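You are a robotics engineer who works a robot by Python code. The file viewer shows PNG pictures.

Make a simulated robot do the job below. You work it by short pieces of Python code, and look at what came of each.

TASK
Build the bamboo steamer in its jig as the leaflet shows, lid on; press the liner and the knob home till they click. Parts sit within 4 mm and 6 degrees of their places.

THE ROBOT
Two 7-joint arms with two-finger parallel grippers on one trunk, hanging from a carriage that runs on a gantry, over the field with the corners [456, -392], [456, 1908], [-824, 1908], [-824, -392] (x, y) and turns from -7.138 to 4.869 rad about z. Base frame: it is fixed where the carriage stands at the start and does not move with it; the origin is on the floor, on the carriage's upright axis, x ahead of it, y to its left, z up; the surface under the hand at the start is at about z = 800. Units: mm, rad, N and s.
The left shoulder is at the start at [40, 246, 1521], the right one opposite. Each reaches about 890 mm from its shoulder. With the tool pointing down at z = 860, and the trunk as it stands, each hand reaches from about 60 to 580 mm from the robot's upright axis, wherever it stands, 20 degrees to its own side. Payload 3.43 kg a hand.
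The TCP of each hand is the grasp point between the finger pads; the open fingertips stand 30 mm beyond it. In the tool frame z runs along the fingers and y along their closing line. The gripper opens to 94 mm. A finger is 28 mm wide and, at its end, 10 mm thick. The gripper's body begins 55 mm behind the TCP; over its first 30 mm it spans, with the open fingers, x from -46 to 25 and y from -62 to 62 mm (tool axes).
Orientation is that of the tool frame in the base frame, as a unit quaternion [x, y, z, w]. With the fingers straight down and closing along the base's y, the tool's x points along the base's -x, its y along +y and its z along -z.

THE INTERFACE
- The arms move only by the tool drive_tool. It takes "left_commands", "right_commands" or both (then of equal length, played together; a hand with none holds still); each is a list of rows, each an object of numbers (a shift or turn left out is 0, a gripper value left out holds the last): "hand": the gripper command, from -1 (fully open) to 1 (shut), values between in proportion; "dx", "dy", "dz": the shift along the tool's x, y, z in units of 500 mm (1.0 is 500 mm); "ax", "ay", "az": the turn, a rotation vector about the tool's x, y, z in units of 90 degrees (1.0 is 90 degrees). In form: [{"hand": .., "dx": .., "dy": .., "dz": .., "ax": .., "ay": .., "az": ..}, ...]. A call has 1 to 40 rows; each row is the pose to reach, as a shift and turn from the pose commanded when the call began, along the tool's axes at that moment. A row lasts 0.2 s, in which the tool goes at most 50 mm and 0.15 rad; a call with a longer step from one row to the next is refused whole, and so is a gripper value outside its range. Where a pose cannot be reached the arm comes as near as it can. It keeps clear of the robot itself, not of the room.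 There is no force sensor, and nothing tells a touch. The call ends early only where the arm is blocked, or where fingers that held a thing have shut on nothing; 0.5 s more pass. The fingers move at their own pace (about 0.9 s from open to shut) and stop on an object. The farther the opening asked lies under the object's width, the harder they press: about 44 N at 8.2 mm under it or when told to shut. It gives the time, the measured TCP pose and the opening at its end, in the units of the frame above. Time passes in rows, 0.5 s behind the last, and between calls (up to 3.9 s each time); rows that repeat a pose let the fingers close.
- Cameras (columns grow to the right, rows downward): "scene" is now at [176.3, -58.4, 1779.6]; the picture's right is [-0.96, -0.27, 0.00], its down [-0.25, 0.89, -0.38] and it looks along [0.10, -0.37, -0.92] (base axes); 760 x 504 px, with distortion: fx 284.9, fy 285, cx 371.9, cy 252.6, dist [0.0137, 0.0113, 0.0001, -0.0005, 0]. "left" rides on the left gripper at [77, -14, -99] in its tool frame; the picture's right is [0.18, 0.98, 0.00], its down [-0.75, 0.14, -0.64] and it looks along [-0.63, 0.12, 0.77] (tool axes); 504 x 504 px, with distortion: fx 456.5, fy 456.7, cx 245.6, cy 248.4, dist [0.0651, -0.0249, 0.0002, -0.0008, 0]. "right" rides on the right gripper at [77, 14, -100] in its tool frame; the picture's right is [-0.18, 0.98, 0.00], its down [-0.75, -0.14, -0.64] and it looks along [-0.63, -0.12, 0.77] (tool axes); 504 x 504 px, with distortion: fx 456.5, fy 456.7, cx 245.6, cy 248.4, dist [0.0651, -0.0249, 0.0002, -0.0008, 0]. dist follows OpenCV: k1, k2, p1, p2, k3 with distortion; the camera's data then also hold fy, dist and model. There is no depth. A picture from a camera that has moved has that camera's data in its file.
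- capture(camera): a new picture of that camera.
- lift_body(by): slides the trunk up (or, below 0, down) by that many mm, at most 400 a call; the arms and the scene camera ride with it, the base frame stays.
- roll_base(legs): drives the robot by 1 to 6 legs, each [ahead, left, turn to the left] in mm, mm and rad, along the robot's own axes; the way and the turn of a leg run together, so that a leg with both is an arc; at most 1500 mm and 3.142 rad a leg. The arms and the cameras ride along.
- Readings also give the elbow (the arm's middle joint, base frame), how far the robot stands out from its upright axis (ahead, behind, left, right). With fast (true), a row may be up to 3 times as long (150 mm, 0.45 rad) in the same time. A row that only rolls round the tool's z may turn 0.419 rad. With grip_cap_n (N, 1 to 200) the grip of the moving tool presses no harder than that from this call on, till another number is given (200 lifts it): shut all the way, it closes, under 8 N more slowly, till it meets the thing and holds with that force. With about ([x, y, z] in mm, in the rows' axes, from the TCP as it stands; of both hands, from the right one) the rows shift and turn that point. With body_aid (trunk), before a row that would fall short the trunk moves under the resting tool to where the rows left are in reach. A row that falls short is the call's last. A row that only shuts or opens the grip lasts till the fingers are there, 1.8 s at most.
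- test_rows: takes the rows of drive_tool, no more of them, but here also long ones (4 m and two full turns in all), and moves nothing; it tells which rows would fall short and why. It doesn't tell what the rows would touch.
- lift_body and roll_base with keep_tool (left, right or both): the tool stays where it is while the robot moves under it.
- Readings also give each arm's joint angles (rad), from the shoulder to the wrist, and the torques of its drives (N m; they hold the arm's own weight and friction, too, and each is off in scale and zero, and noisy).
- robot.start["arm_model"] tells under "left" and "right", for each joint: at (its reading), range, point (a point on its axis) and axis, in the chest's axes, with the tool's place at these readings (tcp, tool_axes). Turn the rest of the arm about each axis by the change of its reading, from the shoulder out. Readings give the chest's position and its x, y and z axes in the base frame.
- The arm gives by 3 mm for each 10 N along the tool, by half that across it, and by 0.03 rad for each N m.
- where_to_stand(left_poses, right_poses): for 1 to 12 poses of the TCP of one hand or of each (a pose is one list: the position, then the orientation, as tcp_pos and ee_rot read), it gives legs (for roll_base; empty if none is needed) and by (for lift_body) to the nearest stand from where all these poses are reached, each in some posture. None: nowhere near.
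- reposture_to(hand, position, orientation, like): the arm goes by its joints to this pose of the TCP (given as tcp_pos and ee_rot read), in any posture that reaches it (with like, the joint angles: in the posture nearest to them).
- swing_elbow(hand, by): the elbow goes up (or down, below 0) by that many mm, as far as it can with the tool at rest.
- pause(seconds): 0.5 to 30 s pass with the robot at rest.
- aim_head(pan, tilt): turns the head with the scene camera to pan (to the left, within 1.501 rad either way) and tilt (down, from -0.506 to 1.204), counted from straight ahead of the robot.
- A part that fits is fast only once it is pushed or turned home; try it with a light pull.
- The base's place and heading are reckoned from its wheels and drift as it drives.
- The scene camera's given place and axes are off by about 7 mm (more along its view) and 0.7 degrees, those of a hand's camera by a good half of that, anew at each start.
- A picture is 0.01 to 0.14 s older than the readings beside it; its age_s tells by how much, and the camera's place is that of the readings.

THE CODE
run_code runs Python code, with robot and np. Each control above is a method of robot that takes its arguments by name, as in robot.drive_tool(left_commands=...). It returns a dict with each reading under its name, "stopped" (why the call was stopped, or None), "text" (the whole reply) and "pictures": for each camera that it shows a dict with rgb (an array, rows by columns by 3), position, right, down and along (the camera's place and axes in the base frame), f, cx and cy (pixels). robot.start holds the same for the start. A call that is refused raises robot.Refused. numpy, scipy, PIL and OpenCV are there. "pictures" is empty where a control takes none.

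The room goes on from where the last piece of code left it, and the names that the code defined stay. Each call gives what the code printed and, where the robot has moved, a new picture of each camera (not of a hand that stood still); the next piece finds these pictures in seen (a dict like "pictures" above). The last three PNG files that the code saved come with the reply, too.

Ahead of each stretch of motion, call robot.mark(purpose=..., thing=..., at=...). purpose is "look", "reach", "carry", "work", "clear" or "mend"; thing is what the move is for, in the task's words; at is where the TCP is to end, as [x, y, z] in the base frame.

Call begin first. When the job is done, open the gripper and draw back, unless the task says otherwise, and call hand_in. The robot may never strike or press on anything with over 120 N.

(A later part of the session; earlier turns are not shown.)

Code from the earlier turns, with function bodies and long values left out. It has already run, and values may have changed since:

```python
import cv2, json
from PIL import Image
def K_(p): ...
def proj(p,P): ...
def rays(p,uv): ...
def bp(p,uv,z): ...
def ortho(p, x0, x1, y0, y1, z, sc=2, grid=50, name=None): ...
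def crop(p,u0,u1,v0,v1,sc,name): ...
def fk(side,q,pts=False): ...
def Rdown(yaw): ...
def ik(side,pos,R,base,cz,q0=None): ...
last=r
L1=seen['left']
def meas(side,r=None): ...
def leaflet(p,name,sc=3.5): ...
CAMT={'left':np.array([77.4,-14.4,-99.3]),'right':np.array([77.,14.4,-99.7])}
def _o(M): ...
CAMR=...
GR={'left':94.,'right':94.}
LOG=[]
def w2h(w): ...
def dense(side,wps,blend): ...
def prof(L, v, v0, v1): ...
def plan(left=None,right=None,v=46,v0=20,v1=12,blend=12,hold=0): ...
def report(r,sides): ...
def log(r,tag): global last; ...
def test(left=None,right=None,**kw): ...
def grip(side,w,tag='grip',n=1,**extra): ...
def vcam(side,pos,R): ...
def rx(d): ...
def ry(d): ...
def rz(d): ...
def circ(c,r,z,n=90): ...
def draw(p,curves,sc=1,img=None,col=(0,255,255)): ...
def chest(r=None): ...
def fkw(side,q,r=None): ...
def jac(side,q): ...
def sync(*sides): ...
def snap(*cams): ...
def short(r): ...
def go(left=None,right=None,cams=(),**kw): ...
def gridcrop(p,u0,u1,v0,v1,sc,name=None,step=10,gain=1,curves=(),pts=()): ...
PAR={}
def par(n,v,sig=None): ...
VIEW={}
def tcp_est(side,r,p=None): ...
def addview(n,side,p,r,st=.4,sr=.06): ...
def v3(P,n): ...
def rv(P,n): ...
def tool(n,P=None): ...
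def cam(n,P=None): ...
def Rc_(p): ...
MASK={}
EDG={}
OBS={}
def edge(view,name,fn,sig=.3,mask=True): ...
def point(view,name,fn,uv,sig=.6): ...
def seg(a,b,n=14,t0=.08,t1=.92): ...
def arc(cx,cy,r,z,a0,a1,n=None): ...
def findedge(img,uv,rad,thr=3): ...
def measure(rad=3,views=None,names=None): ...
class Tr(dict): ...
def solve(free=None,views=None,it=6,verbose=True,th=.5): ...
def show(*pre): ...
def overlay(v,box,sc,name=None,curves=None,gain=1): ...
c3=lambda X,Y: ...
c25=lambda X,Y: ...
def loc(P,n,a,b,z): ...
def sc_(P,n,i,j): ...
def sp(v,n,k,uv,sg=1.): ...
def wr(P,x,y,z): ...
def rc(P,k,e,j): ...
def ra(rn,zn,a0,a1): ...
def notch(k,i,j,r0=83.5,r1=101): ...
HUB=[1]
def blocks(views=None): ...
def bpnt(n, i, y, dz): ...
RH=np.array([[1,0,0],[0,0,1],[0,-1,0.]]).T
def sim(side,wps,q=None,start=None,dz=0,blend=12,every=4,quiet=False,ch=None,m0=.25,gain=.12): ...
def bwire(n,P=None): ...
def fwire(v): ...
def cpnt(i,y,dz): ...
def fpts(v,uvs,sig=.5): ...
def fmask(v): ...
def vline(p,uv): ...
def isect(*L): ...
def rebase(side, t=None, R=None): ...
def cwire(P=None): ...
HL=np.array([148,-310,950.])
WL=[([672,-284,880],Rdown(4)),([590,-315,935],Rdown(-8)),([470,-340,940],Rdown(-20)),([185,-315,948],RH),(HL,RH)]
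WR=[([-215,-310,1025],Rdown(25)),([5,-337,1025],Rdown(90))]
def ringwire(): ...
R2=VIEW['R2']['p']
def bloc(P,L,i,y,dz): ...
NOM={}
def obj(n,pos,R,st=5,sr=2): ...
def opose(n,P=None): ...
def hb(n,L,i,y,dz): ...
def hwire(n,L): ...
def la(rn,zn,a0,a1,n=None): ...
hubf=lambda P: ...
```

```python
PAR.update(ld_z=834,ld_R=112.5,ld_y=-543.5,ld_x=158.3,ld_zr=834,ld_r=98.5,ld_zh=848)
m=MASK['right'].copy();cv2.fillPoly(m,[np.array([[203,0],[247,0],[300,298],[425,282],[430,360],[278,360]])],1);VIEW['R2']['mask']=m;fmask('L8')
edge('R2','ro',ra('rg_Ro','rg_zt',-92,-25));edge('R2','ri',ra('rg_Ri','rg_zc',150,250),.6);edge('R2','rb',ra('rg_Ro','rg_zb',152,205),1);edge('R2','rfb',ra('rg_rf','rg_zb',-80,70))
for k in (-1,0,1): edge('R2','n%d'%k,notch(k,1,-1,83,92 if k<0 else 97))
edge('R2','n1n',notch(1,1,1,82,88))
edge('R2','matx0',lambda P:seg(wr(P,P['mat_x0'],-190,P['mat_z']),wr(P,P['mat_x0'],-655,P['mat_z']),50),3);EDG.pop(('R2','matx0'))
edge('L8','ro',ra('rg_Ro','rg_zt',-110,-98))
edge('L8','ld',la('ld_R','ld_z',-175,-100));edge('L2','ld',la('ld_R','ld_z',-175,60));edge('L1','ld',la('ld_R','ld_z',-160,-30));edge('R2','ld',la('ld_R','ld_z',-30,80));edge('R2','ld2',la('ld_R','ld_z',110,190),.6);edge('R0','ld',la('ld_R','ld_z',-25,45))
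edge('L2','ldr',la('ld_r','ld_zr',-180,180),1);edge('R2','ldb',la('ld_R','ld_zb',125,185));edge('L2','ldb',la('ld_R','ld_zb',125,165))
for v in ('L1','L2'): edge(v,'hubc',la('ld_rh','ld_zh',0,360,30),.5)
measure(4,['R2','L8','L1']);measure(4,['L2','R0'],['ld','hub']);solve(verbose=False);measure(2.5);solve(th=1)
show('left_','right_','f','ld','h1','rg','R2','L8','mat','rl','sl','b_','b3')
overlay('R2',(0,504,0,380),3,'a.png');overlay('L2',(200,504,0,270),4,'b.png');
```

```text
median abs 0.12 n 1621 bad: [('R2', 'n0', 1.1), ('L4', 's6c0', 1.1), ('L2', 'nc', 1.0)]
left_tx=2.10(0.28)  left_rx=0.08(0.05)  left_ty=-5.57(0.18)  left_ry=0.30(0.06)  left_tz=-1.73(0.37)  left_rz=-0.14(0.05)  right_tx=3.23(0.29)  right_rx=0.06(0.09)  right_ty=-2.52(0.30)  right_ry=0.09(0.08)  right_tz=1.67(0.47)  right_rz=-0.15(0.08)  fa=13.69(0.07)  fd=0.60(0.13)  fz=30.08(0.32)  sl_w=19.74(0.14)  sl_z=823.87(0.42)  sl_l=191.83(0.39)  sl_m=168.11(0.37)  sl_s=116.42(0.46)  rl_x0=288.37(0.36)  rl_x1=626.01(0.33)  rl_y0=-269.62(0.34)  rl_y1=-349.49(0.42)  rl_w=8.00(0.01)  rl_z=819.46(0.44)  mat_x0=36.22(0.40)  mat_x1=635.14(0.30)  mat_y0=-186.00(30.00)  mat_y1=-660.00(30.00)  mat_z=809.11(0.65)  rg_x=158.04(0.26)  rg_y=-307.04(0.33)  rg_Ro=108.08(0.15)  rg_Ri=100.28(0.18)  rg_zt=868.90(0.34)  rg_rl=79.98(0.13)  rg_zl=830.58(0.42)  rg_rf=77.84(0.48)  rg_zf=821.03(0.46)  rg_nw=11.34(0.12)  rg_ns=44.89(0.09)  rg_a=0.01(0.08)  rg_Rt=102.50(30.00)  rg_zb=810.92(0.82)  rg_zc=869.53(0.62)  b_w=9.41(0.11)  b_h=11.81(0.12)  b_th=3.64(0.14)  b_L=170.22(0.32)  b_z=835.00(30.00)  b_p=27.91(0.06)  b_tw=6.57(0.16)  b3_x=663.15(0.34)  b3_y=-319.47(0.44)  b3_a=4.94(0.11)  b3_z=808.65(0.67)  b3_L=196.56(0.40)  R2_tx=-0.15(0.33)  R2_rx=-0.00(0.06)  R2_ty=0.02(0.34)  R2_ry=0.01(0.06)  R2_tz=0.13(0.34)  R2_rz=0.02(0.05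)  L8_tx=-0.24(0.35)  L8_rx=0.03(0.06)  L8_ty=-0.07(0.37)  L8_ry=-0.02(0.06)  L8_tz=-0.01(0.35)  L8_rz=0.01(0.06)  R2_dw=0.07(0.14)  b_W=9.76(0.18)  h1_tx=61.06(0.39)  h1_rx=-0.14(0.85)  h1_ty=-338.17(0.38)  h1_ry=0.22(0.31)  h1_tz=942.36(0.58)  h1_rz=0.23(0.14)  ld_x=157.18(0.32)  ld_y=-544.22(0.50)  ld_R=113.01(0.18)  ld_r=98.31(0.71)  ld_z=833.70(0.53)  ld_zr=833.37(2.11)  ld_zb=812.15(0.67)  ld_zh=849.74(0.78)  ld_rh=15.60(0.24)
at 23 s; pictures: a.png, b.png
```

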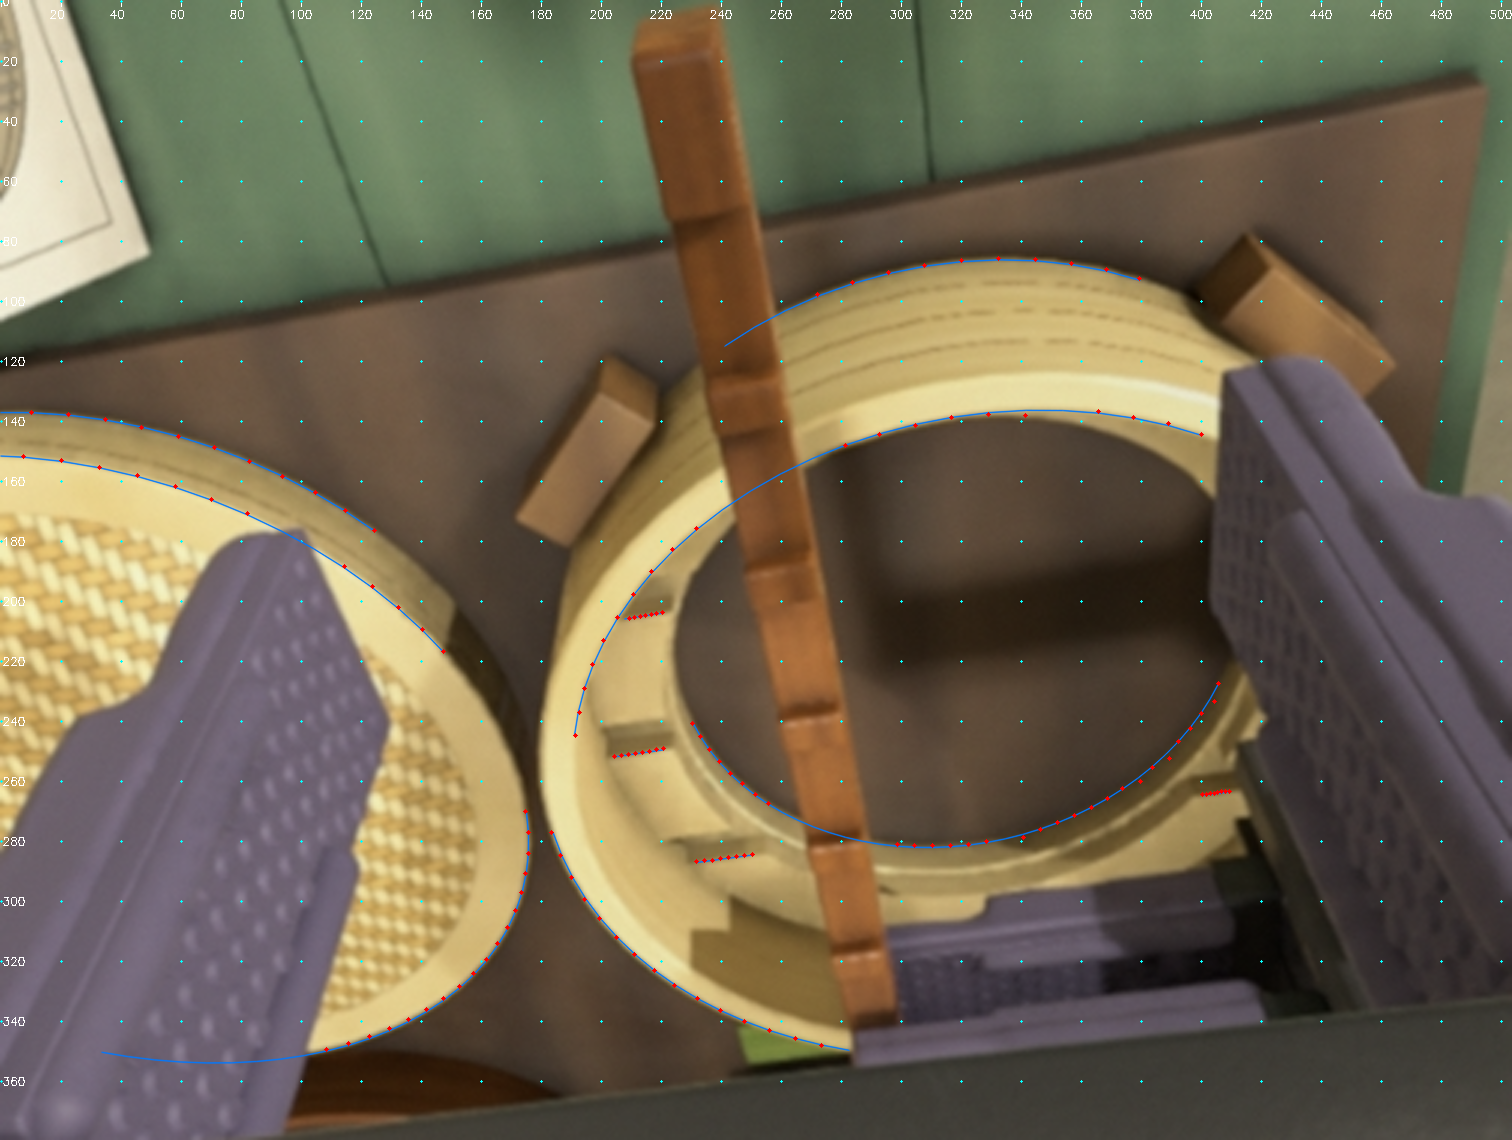

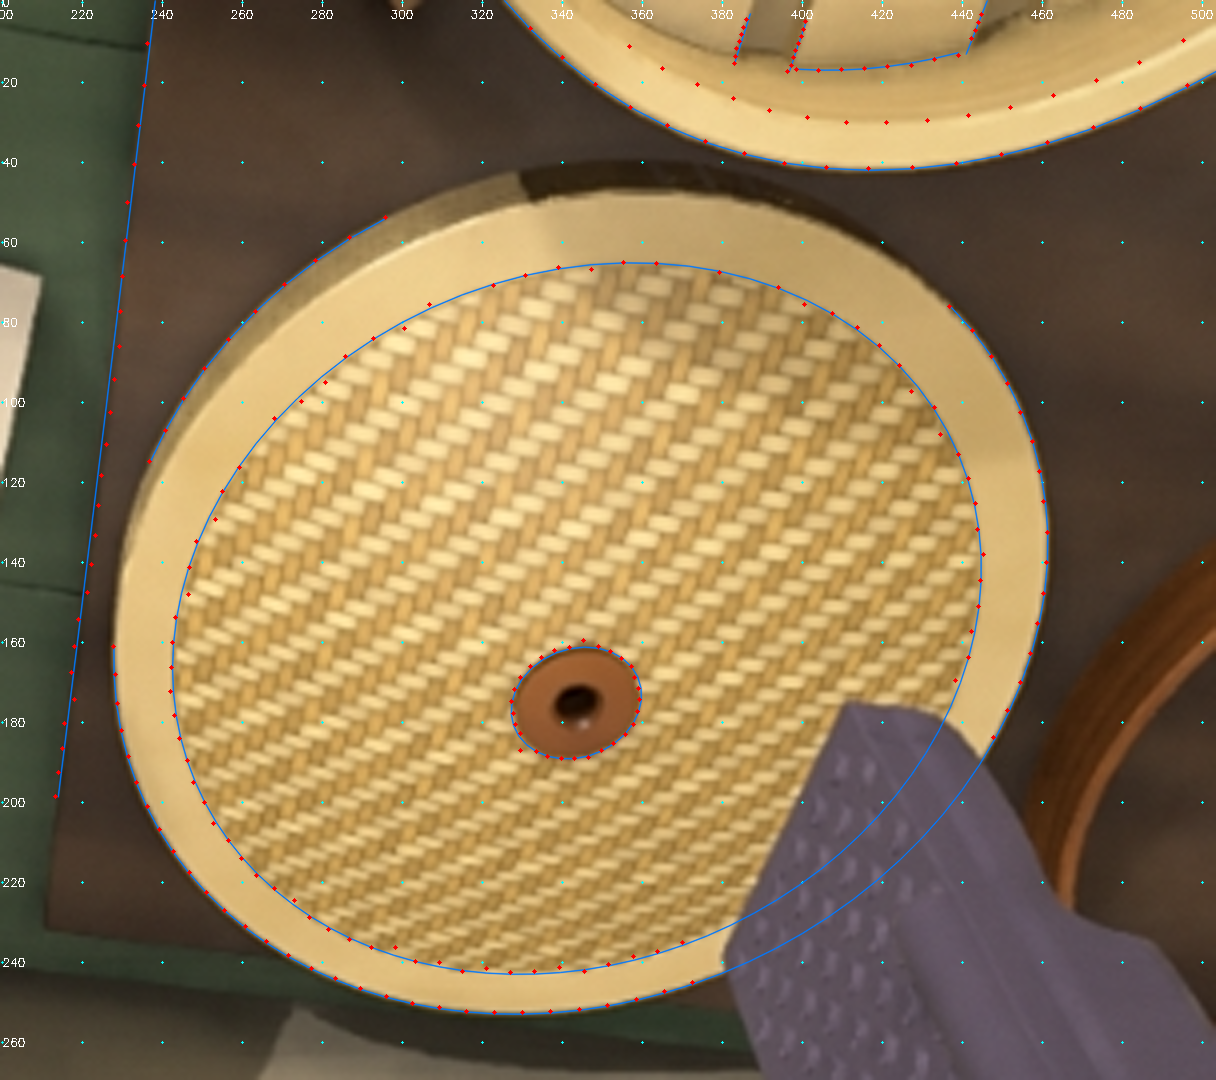

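```python
rebase('right',*tool('R2'));rebase('left',*tool('L8'))
t,R=opose('h1');Rg=rv(PAR,'h1_r')@Rdown(90);Rg=ry(.15)@Rdown(90.2);tg=t+[0,0,29.5]
W=[(tg+[-6,0,28],Rg,34),(tg+[0,0,18],Rg,30),(tg,)]
test(right=W,blend=5)
robot.mark(purpose='reach',thing='the long bearer',at=tg.tolist())
go(right=W,blend=5,v=30,v0=15,v1=6,tag='right at bearer',cams=['right'])
addview('R3','right',LOG[-1]['pics']['right'],last);fmask('R3')
overlay('R3',(0,504,0,380),3,'a.png',ringwire()+hwire('h1','b3_L')+fwire('R3'));print(tool('R3')[0]-tg)
```

```text
4 rows
every row is in reach
right tcp [  61.7 -338.   970.3] err [ 0.6  0.2 -1.6] rot err deg [ 0.34 -0.03  0.14] w 30.1 
   q [1.07, 0.084, -1.862, 1.391, -1.154, -0.429, 1.262] tau [15.68, -4.41, 6.31, 2.51, -0.03, -0.32, 0.27] elbow [-199.6, -312.2, 1347.9]
t 25.1 chest [50.7, 16.9, 1520.6] stopped None
LOG 8 right at bearer []
[-0.69  0.36 -1.27]
at 25 s; pictures: scene, right, a.png
```

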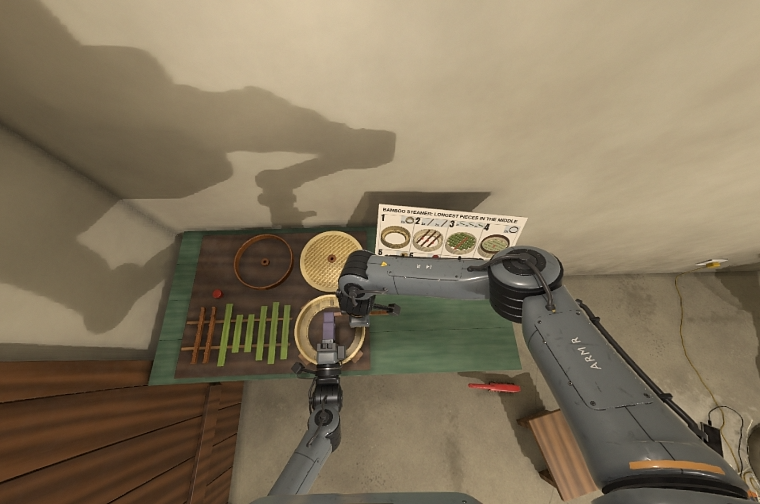

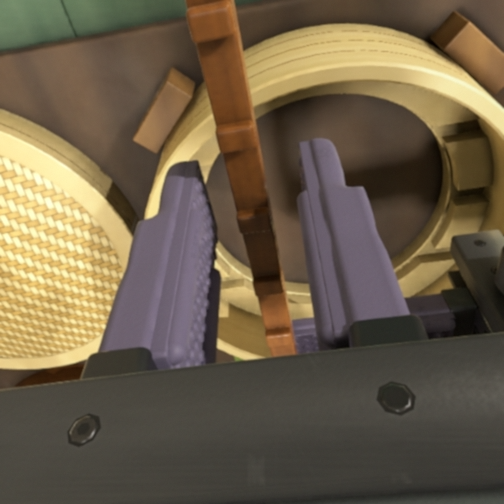

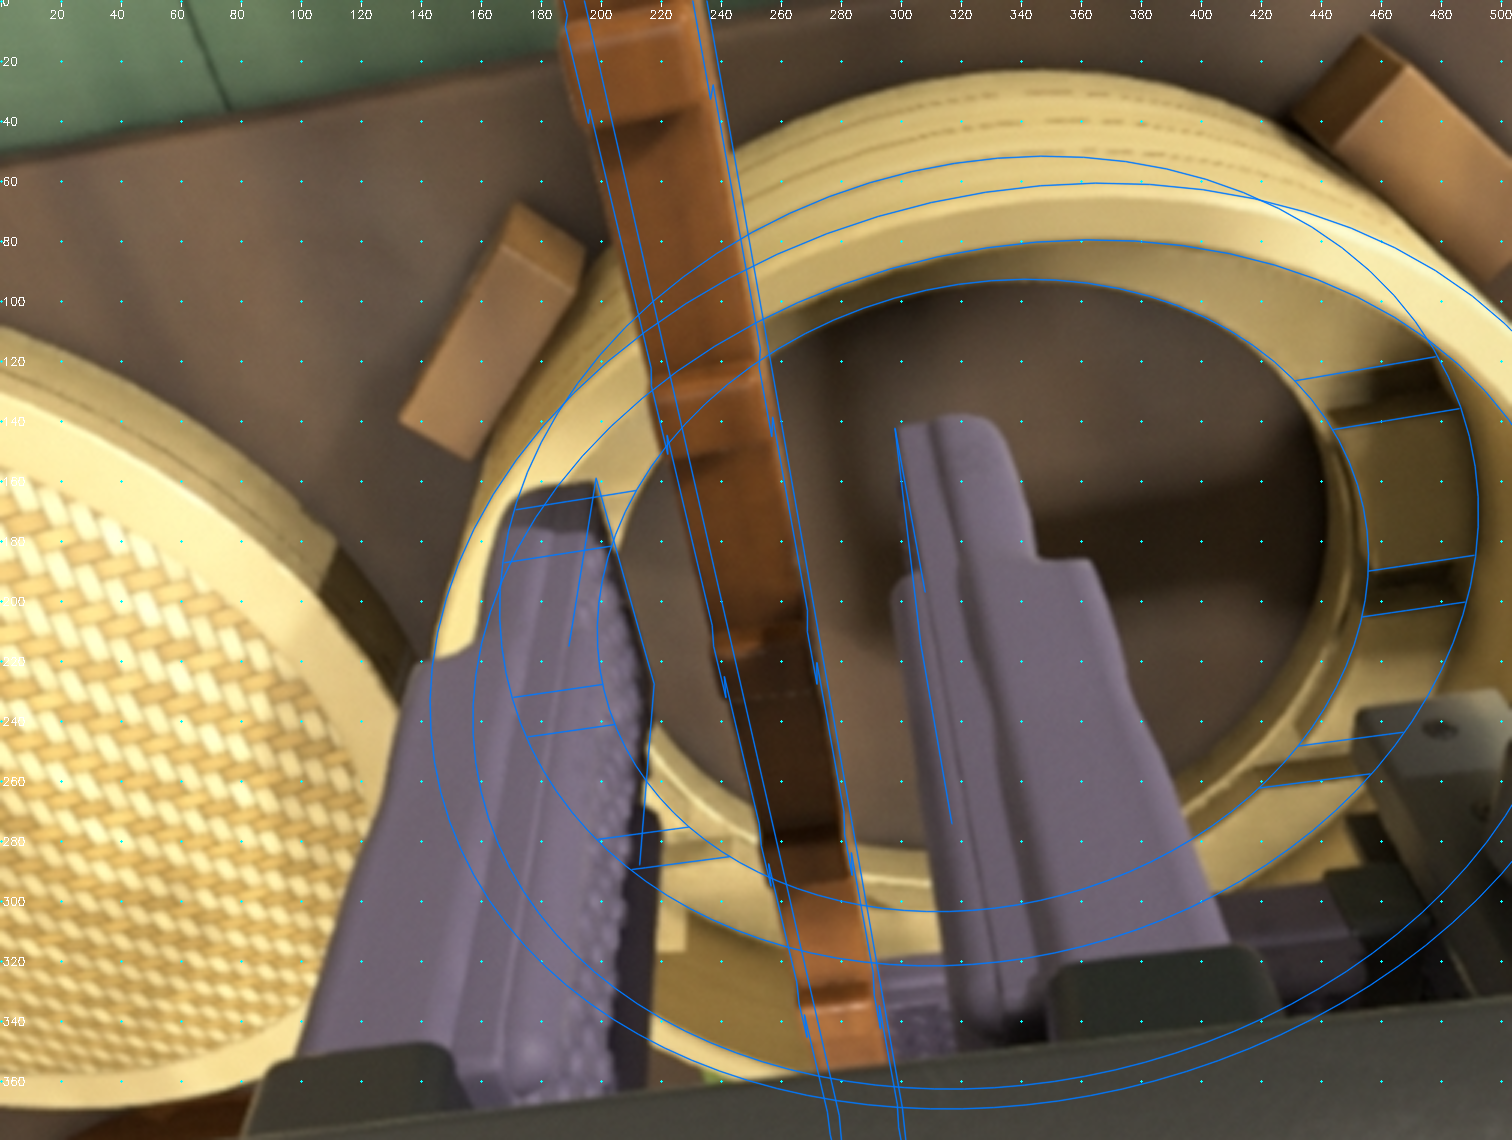

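```python
robot.mark(purpose='reach',thing='the long bearer',at=tg.tolist())
r=grip('right',0,tag='right grips bearer');snap('right')
if 7<r['right_width']<11:
    robot.mark(purpose='clear',thing='the long bearer',at=HL.tolist())
    grip('left',44,tag='left opens');snap('right','left')
RO=ry(20)@Rdown(-95);pO=[295,-310,975]
WL=[([160,-288,952],RH),([215,-285,965],RH),(pO,RO,94)]
WR=[(tg+[0,0,1],),(tg+[4,1,2],Rdown(80)),([158,-307,935],Rdown(0)),([158,-307,908],)]
print(RO);sim('left',WL);sim('right',WR)
ss,p,Q,w=dense('left',WL,10);ss2,p2,Q2,_=dense('right',WR,10)
for f in np.linspace(0,1,12): i=int(f*(len(ss)-1));j=int(f*(len(ss2)-1));print((p[i]+Q[i].apply([0,0,30])).round(),(p[i]+Q[i].apply([-46,0,-55])).round(),'|',p2[j].round(),(p2[j]+Q2[j].apply([-98,0,22])).round(),(p2[j]+Q2[j].apply([98,0,22])).round())
```

```text
right tcp [  61.7 -337.9  970.3] err [ 0.6  0.3 -1.6] rot err deg [-0.34 -0.04  0.03] w 8.8 
   q [1.07, 0.086, -1.866, 1.398, -1.15, -0.442, 1.267] tau [14.54, -3.53, 6.56, 4.04, -0.4, -0.05, 0.26] elbow [-199.6, -312.2, 1347.9]
t 25.8 chest [50.7, 16.9, 1520.6] stopped None
LOG 9 right grips bearer []
left tcp [ 148.5 -312.8  950.9] err [ 0.2 -0.8  0.7] rot err deg [-0.07  0.16 -0.11] w 43.6 
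   q [-0.478, -0.103, -0.36, 1.271, 0.415, 0.757, -1.536] tau [-2.23, -5.66, -2.44, 4.6, -0.35, 0.87, -0.03] elbow [257.0, 103.0, 1208.6]
t 26.6 chest [50.7, 16.9, 1520.6] stopped None
LOG 10 left opens []
[[ 0.94 -0.08 -0.34]
 [-0.09 -1.    0.  ]
 [-0.34  0.03 -0.94]]
[ 148. -312.  950.] [-0.48 -0.1  -0.36  1.27  0.42  0.76 -1.54] margin 0.30 j2 elbow [ 253.  101. 1209.]
[ 209. -286.  964.] [-0.59  0.01 -0.32  1.42  0.4   0.73 -1.47] margin 0.41 j2 elbow [ 293.  136. 1223.]
[ 227. -289.  966.] [-0.67  0.11 -0.31  1.64  0.33  0.38 -1.46] margin 0.48 j1 elbow [ 328.  157. 1238.]
[ 239. -292.  968.] [-0.71  0.2  -0.28  1.81  0.23  0.03 -1.4 ] margin 0.44 j1 elbow [ 358.  164. 1247.]
[ 251. -296.  969.] [-0.7   0.28 -0.23  1.93  0.09 -0.31 -1.28] margin 0.46 j1 elbow [ 388.  155. 1250.]
[ 263. -300.  971.] [-0.63  0.38 -0.15  1.99 -0.19 -0.6  -1.02] margin 0.52 j4 elbow [ 419.  130. 1246.]
[ 275. -304.  973.] [-0.49  0.44 -0.05  1.97 -0.69 -0.77 -0.62] margin 0.54 j4 elbow [ 441.   84. 1234.]
[ 287. -308.  974.] [-0.26  0.47 -0.02  1.84 -1.24 -0.79 -0.2 ] margin 0.23 j5 elbow [ 450.   15. 1221.]
[ 295. -310.  975.] [-0.08  0.6  -0.18  1.73 -1.39 -0.65  0.04] margin 0.07 j5 elbow [ 483.  -40. 1237.]
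  worst margin 0.07 j5 err 0.1 smin 0.081 [-0.08  0.6  -0.18  1.73 -1.39 -0.65  0.04] elbow [ 483.  -40. 1237.]
[  61. -338.  972.] [ 1.07  0.08 -1.86  1.39 -1.16 -0.43  1.27] margin 0.31 j5 elbow [-201. -311. 1350.]
[  69. -336.  972.] [ 1.03  0.07 -1.81  1.37 -1.19 -0.47  1.48] margin 0.28 j5 elbow [-197. -306. 1340.]
[  85. -331.  966.] [ 0.98  0.03 -1.76  1.32 -1.2  -0.51  1.69] margin 0.26 j5 elbow [-184. -297. 1327.]
[ 101. -325.  959.] [ 0.93 -0.01 -1.72  1.25 -1.21 -0.56  1.9 ] margin 0.25 j5 elbow [-170. -287. 1315.]
[ 117. -320.  952.] [ 0.88 -0.05 -1.68  1.19 -1.22 -0.6   2.1 ] margin 0.25 j5 elbow [-155. -277. 1304.]
[ 133. -315.  945.] [ 0.84 -0.09 -1.63  1.12 -1.21 -0.65  2.28] margin 0.25 j5 elbow [-140. -265. 1295.]
[ 149. -310.  939.] [ 0.79 -0.14 -1.58  1.05 -1.2  -0.71  2.46] margin 0.26 j2 elbow [-125. -253. 1286.]
[ 158. -307.  908.] [ 0.74 -0.19 -1.59  0.9  -1.09 -0.71  2.47] margin 0.21 j2 elbow [-108. -238. 1278.]
  worst margin 0.21 j2 err 0.0 smin 0.090 [ 0.74 -0.19 -1.59  0.9  -1.09 -0.71  2.47] elbow [-108. -238. 1278.]
[ 148. -342.  950.] [ 102. -257.  950.] | [  61. -338.  972.] [ 159. -338.  950.] [ -37. -339.  950.]
[ 188. -316.  959.] [ 142. -231.  959.] | [  64. -337.  974.] [ 161. -351.  952.] [ -33. -323.  952.]
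[ 219. -316.  963.] [ 174. -231.  970.] | [  73. -335.  971.] [ 167. -363.  949.] [ -21. -306.  949.]
[ 226. -318.  959.] [ 185. -233.  981.] | [  83. -331.  966.] [ 172. -373.  944.] [  -5. -289.  944.]
[ 233. -319.  956.] [ 196. -238.  992.] | [  93. -328.  962.] [ 174. -383.  940.] [  12. -273.  940.]
[ 240. -319.  953.] [ 207. -244. 1003.] | [ 103. -325.  958.] [ 175. -391.  936.] [  31. -258.  936.]
[ 247. -319.  950.] [ 218. -251. 1012.] | [ 113. -322.  954.] [ 174. -398.  932.] [  52. -245.  932.]
[ 255. -318.  948.] [ 229. -260. 1021.] | [ 123. -318.  950.] [ 172. -403.  928.] [  74. -233.  928.]
[ 262. -316.  947.] [ 239. -270. 1028.] | [ 133. -315.  945.] [ 169. -406.  923.] [  98. -224.  923.]
[ 269. -314.  946.] [ 250. -281. 1035.] | [ 143. -312.  941.] [ 165. -407.  919.] [ 122. -216.  919.]
[ 277. -312.  946.] [ 260. -293. 1039.] | [ 153. -309.  937.] [ 160. -406.  915.] [ 146. -211.  915.]
[ 285. -310.  947.] [ 271. -306. 1042.] | [ 158. -307.  908.] [ 158. -405.  886.] [ 158. -209.  886.]
at 27 s; pictures: scene, right, left
```

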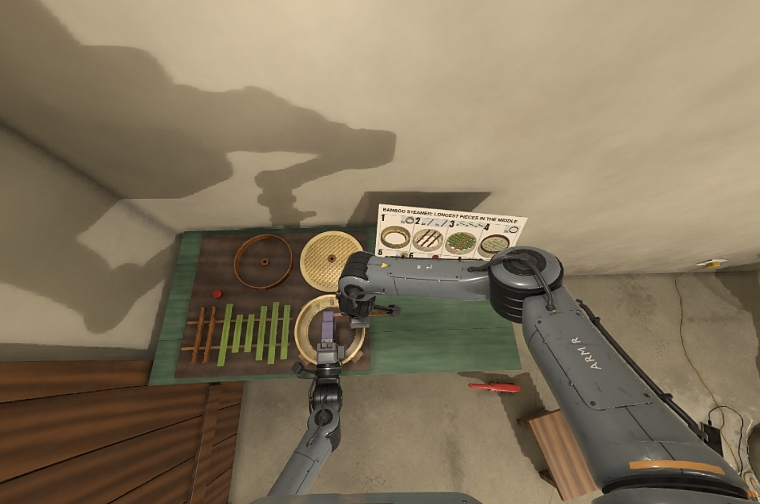

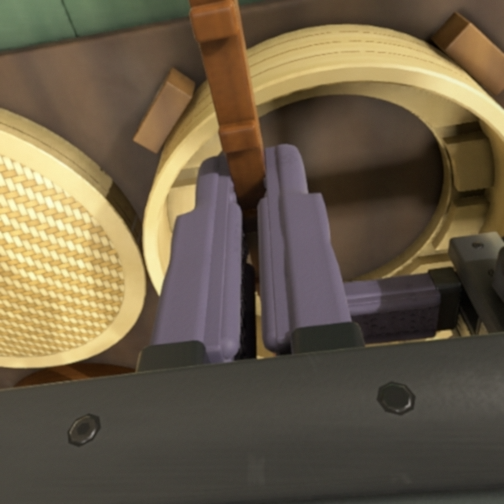

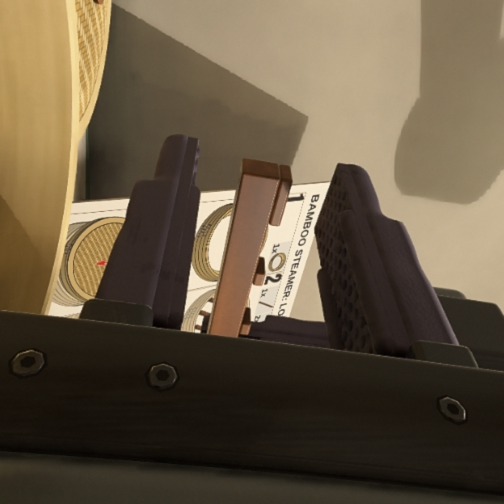

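```python
RO=ry(12)@Rdown(-88);pO=[295,-305,972]
WL=[([165,-286,952],RH),([222,-285,965],RH),(pO,RO,94)]
WR=[(tg+[3,0,1],Rdown(82)),([158,-307,930],Rdown(0)),([158,-307,906],)]
sim('left',WL,quiet=True)
print(proj(vcam('left',pO,RO),[[158,-212,830],[158,-402,830]]))
robot.mark(purpose='carry',thing='the long bearer',at=[158,-307,850])
go(left=WL,right=WR,blend=10,v=42,v0=16,v1=20,tag='hover b3 over ring',cams=['left','right'])
addview('R4','right',LOG[-1]['pics']['right'],last);addview('L9','left',LOG[-1]['pics']['left'],last);fmask('R4');fmask('L9')
t,R=tool('R4');obj('h2',t+R@[-.5,0,28.3],np.eye(3))
overlay('R4',(0,504,0,380),3,'a.png',ringwire()+hwire('h2','b3_L'));overlay('L9',(0,504,0,380),3,'b.png',ringwire()+hwire('h2','b3_L'));
```

```text
worst margin -0.35 j5 err 0.0 smin 0.037 [-0.09  0.17  0.21  1.69 -1.81 -1.17  0.11] elbow [ 358.  -31. 1186.]
[[ 75.1  176.  ]
 [343.97 225.89]]
left tcp [ 293.7 -306.   972.1] err [-1.3 -1.   0.1] rot err deg [ 0.   -0.07 -0.16] w 92.8 
   q [-0.065, 0.562, -0.222, 1.758, -1.449, -0.841, 0.241] tau [7.05, 6.21, 3.77, 4.99, -0.28, 0.11, -0.03] elbow [469.0, -45.4, 1228.5]
right tcp [ 155.9 -303.6  905.8] err [-2.1  3.4 -0.2] rot err deg [0.08 0.08 0.4 ] w 8.7 
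   q [0.721, -0.18, -1.583, 0.908, -1.08, -0.723, 2.445] tau [13.3, -9.35, 4.38, 5.26, -0.06, -0.17, 0.26] elbow [-108.7, -236.3, 1274.6]
t 30.8 chest [51.2, 16.5, 1521.0] stopped None
LOG 11 hover b3 over ring []
at 31 s; pictures: scene, right, left, a.png, b.png
```

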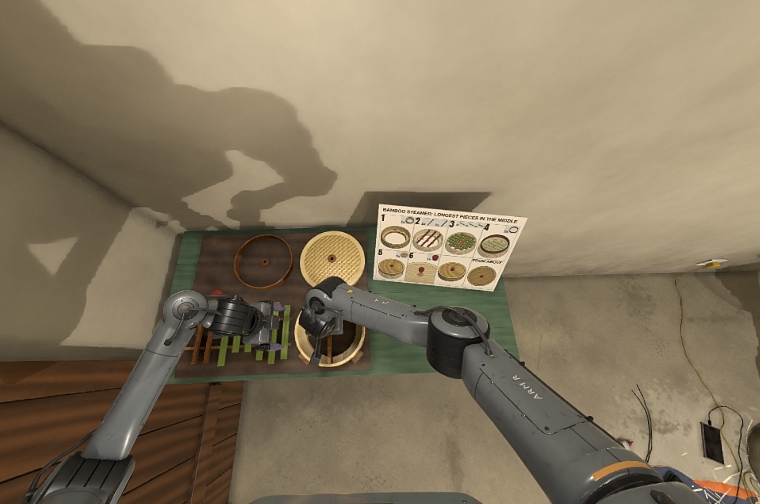

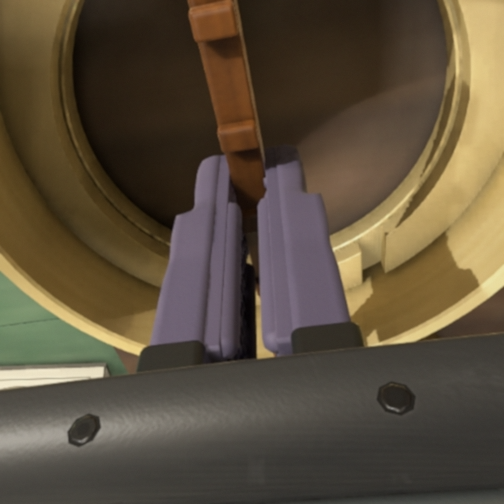

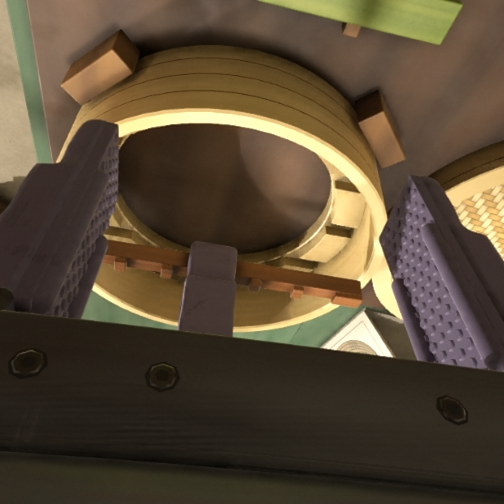

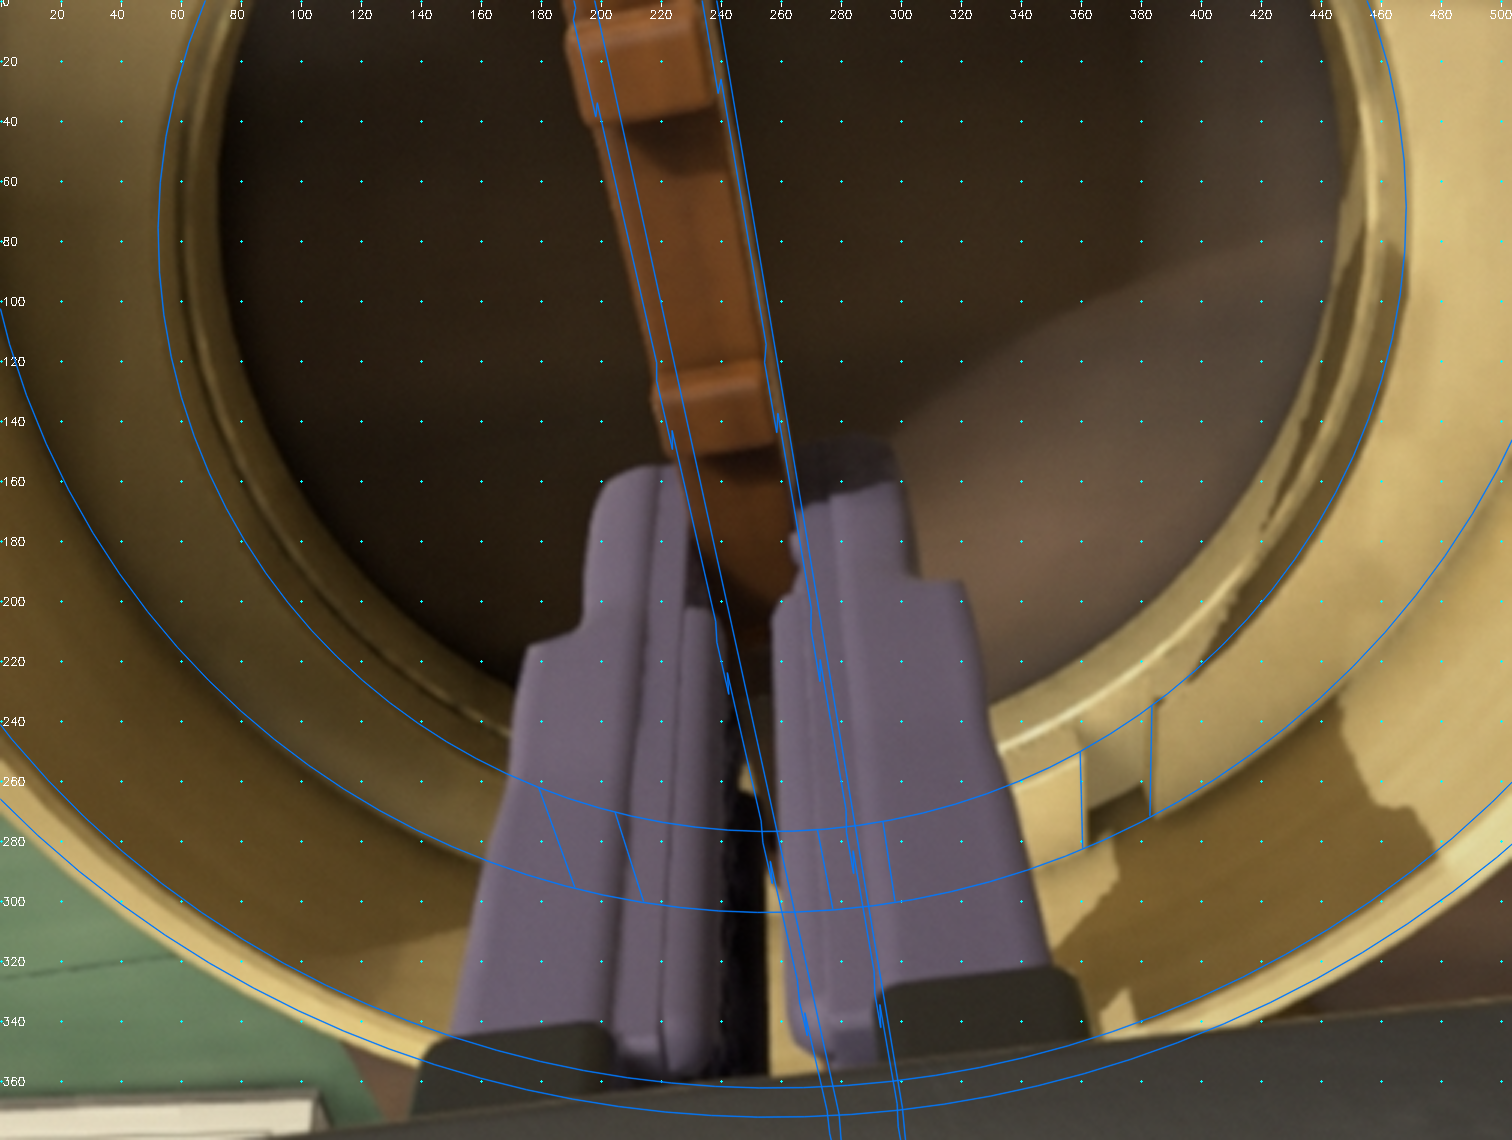

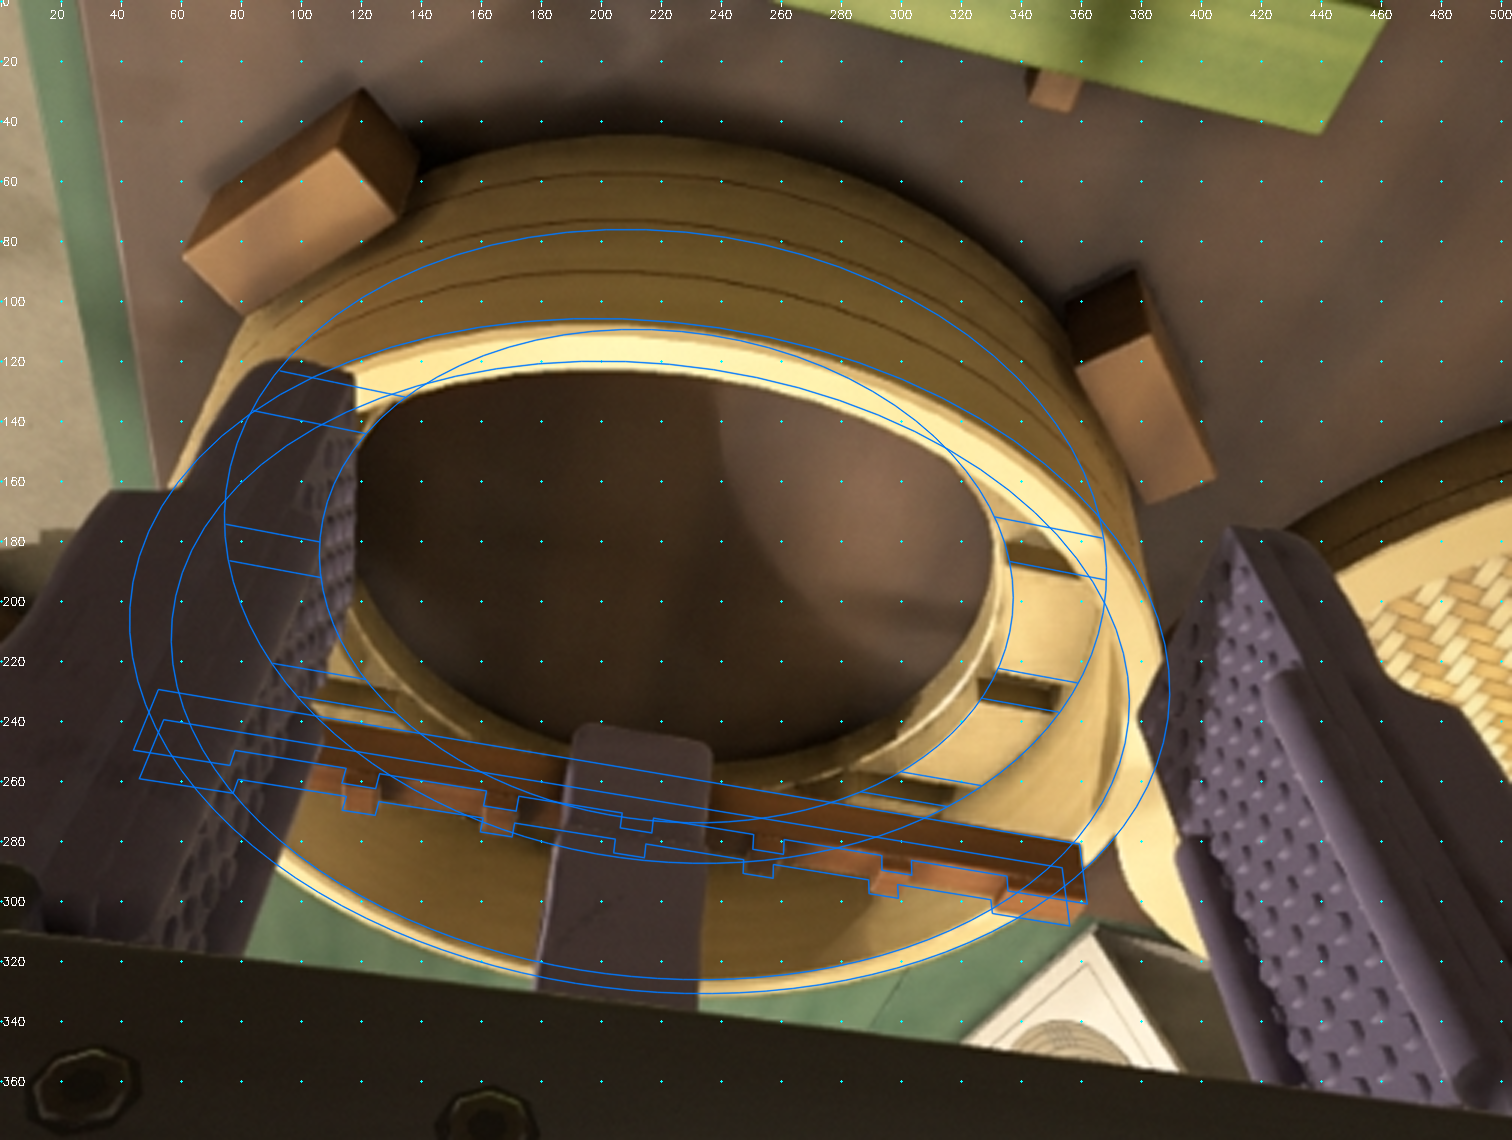

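```python
def look(n,side,st=.8,sr=.09):
    p=robot.capture(camera=side)['pictures'][side];Rm=Rc_(p)@CAMR[side].T
    VIEW[n]=dict(side=side,p=p,t=p['position']-Rm@CAMT[side],R=Rm,img=cv2.GaussianBlur(p['rgb'].astype(np.float32),(0,0),.6),w=94. if GR[side]>93 else last[side+'_width'])
    for a in 'xyz': PAR.pop(n+'_t'+a,0);PAR.pop(n+'_r'+a,0);par(n+'_t'+a,0,st);par(n+'_r'+a,0,sr)
    fmask(n);print(n,'tcp by picture',VIEW[n]['t'],'last',tcp_est(side,last)[0]);return p
def visible(v,X,boxes=(),ring=True,skip=1.2):
    c=cam(v)['position'];d=c-X;d/=np.linalg.norm(d,axis=1)[:,None];Y=X[:,None,:]+np.arange(skip,170,.7)[None,:,None]*d[:,None,:]
    hit=np.zeros(Y.shape[:2],bool)
    if ring:
        x=Y[...,0]-PAR['rg_x'];r_=np.hypot(x,Y[...,1]-PAR['rg_y']);z=Y[...,2];inn=(np.abs(np.abs(x)-45)<6)|(np.abs(x)<6)
        hit|=((r_>100.6)&(r_<107.7)&(z<PAR['rg_zt']-.2))|((r_>80.4)&(r_<101)&(z<PAR['rg_zl']-.3)&~inn)|((r_>78.3)&(r_<101)&(z<PAR['rg_zf']-.3))
        far=np.arange(skip,170,.7)[None,:]>20;hit|=far&(r_>98.5)&(r_<109.5)&(z<PAR['rg_zt']+1.5)
    for t,R,lo,hi in boxes:
        Z=(Y-t)@R;hit|=((Z>lo)&(Z<hi)).all(-1)
    return ~hit.any(1)
def vedge(v,n,fn,sig=.3,boxes=(),ring=True,mask=True):
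    X=fn(PAR);ok=visible(v,X,boxes,ring);uv=proj(cam(v),X);ok&=(uv.min(1)>2)&(uv.max(1)<501)
    for k in [k for k in EDG if k[0]==v and k[1].startswith(n+'#')]: EDG.pop(k);OBS.pop(k,None)
    idx=np.flatnonzero(ok)
    for j,run in enumerate(np.split(idx,np.flatnonzero(np.diff(idx)>1)+1)):
        if len(run)>=3: edge(v,n+'#%d'%j,lambda P,run=run:fn(P)[run],sig,mask)
def handboxes(t,R,w): return [(t,R,np.array([-17,-w/2-18,-60]),np.array([17,w/2+18,33])),(t,R,np.array([-50,-58,-300]),np.array([45,58,-50]))]
def ringedges(v,boxes=(),inner=True):
    c=cam(v)['position'];a=np.degrees(np.arctan2(c[1]-PAR['rg_y'],c[0]-PAR['rg_x']));D=np.hypot(c[1]-PAR['rg_y'],c[0]-PAR['rg_x']);h=np.degrees(np.arccos(min(108/D,1)))+8
    vedge(v,'ro',ra('rg_Ro','rg_zt',a+h,a+360-h),.3,boxes)
    if D>125: vedge(v,'ri',ra('rg_Ri','rg_zc',a-h+10,a+h-10),.8,boxes)
    if not inner: return
    h2=np.degrees(np.arccos(min(78/D,1)))+25
    vedge(v,'rfb',ra('rg_rf','rg_zb',a+h2,a+180),.3,boxes);vedge(v,'rfc',ra('rg_rf','rg_zb',a+180,a+360-h2),.3,boxes)
    for j,(a0,a1) in enumerate(((64,84),(96,116),(-84,-64),(-116,-96),(-48,48),(132,228))): vedge(v,'rl%d'%j,ra('rg_rl','rg_zl',a0,a1),.5,boxes)
    for k in (-1,0,1):
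        for i in (-1,1):
            for j in (-1,1): vedge(v,'n%d%d%d'%(k,i,j),notch(k,i,j,83,98),.5,boxes)
def bbox(n,L,g=1.5): t,R=opose(n);return (t,R,np.array([-5-g,-PAR[L]/2-g,-g]),np.array([5+g,PAR[L]/2+g,15.5+g]))
look('R4','right');look('L9','left')
t,R=tool('R4');obj('h2',t+R@[-.5,0,28.3],np.eye(3))
for a,v in zip('xyz',t+R@[-.5,0,28.3]): PAR['h2_t'+a]=v
ringedges('R4',[bbox('h2','b3_L')]);ringedges('L9',[bbox('h2','b3_L')]+handboxes(t,R,9));ringedges('R3',[bbox('h1','b3_L')]+handboxes(*tool('L8'),15))
sp('L9','s1',2,c3(1321,134),1);point('L9','rl10',lambda P:rc(P,1,0,-1),c3(1068,112),1)
measure(4,['R3','R4','L9']);solve(free=['R3','R4','L9'],views=['R3','R4','L9'],verbose=False);measure(2,['R3','R4','L9']);solve(th=1.2);show('left_','right_','rg','R3','R4','L9')
Image.fromarray(np.vstack([gridcrop(cam('L9'),95,235,222,292,10,gain=1.8),gridcrop(cam('L9'),230,370,245,315,10,gain=1.8)])).save('a.png')
gridcrop(cam('R4'),175,305,0,170,8,'b.png',gain=2);
```

```text
R4 tcp by picture [ 157.16 -304.62  905.45] last [ 156.03 -304.13  905.28]
L9 tcp by picture [ 294.85 -305.28  971.72] last [ 293.94 -306.22  971.71]
median abs 0.13 n 1935 bad: []
left_tx=2.03(0.26)  left_rx=0.08(0.05)  left_ty=-5.59(0.17)  left_ry=0.31(0.05)  left_tz=-1.58(0.34)  left_rz=-0.16(0.04)  right_tx=2.98(0.26)  right_rx=0.12(0.07)  right_ty=-2.33(0.24)  right_ry=0.10(0.07)  right_tz=2.13(0.42)  right_rz=-0.10(0.07)  rg_x=158.05(0.21)  rg_y=-306.91(0.26)  rg_Ro=108.06(0.13)  rg_Ri=100.25(0.16)  rg_zt=869.12(0.31)  rg_rl=79.91(0.10)  rg_zl=830.75(0.34)  rg_rf=77.93(0.18)  rg_zf=821.18(0.39)  rg_nw=11.35(0.09)  rg_ns=44.88(0.07)  rg_a=0.03(0.06)  rg_Rt=102.50(30.00)  rg_zb=810.71(0.44)  rg_zc=869.71(0.51)  R3_tx=0.08(0.28)  R3_rx=-0.01(0.05)  R3_ty=-0.14(0.28)  R3_ry=0.02(0.05)  R3_tz=-0.40(0.30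)  R3_rz=-0.02(0.05)  R4_tx=-0.70(0.28)  R4_rx=0.02(0.09)  R4_ty=0.15(0.35)  R4_ry=0.03(0.07)  R4_tz=-1.29(0.30)  R4_rz=-0.03(0.07)  L9_tx=0.18(0.42)  L9_rx=0.02(0.07)  L9_ty=-0.75(0.40)  L9_ry=0.02(0.07)  L9_tz=-0.28(0.38)  L9_rz=0.06(0.07)
at 31 s; pictures: a.png, b.png
```

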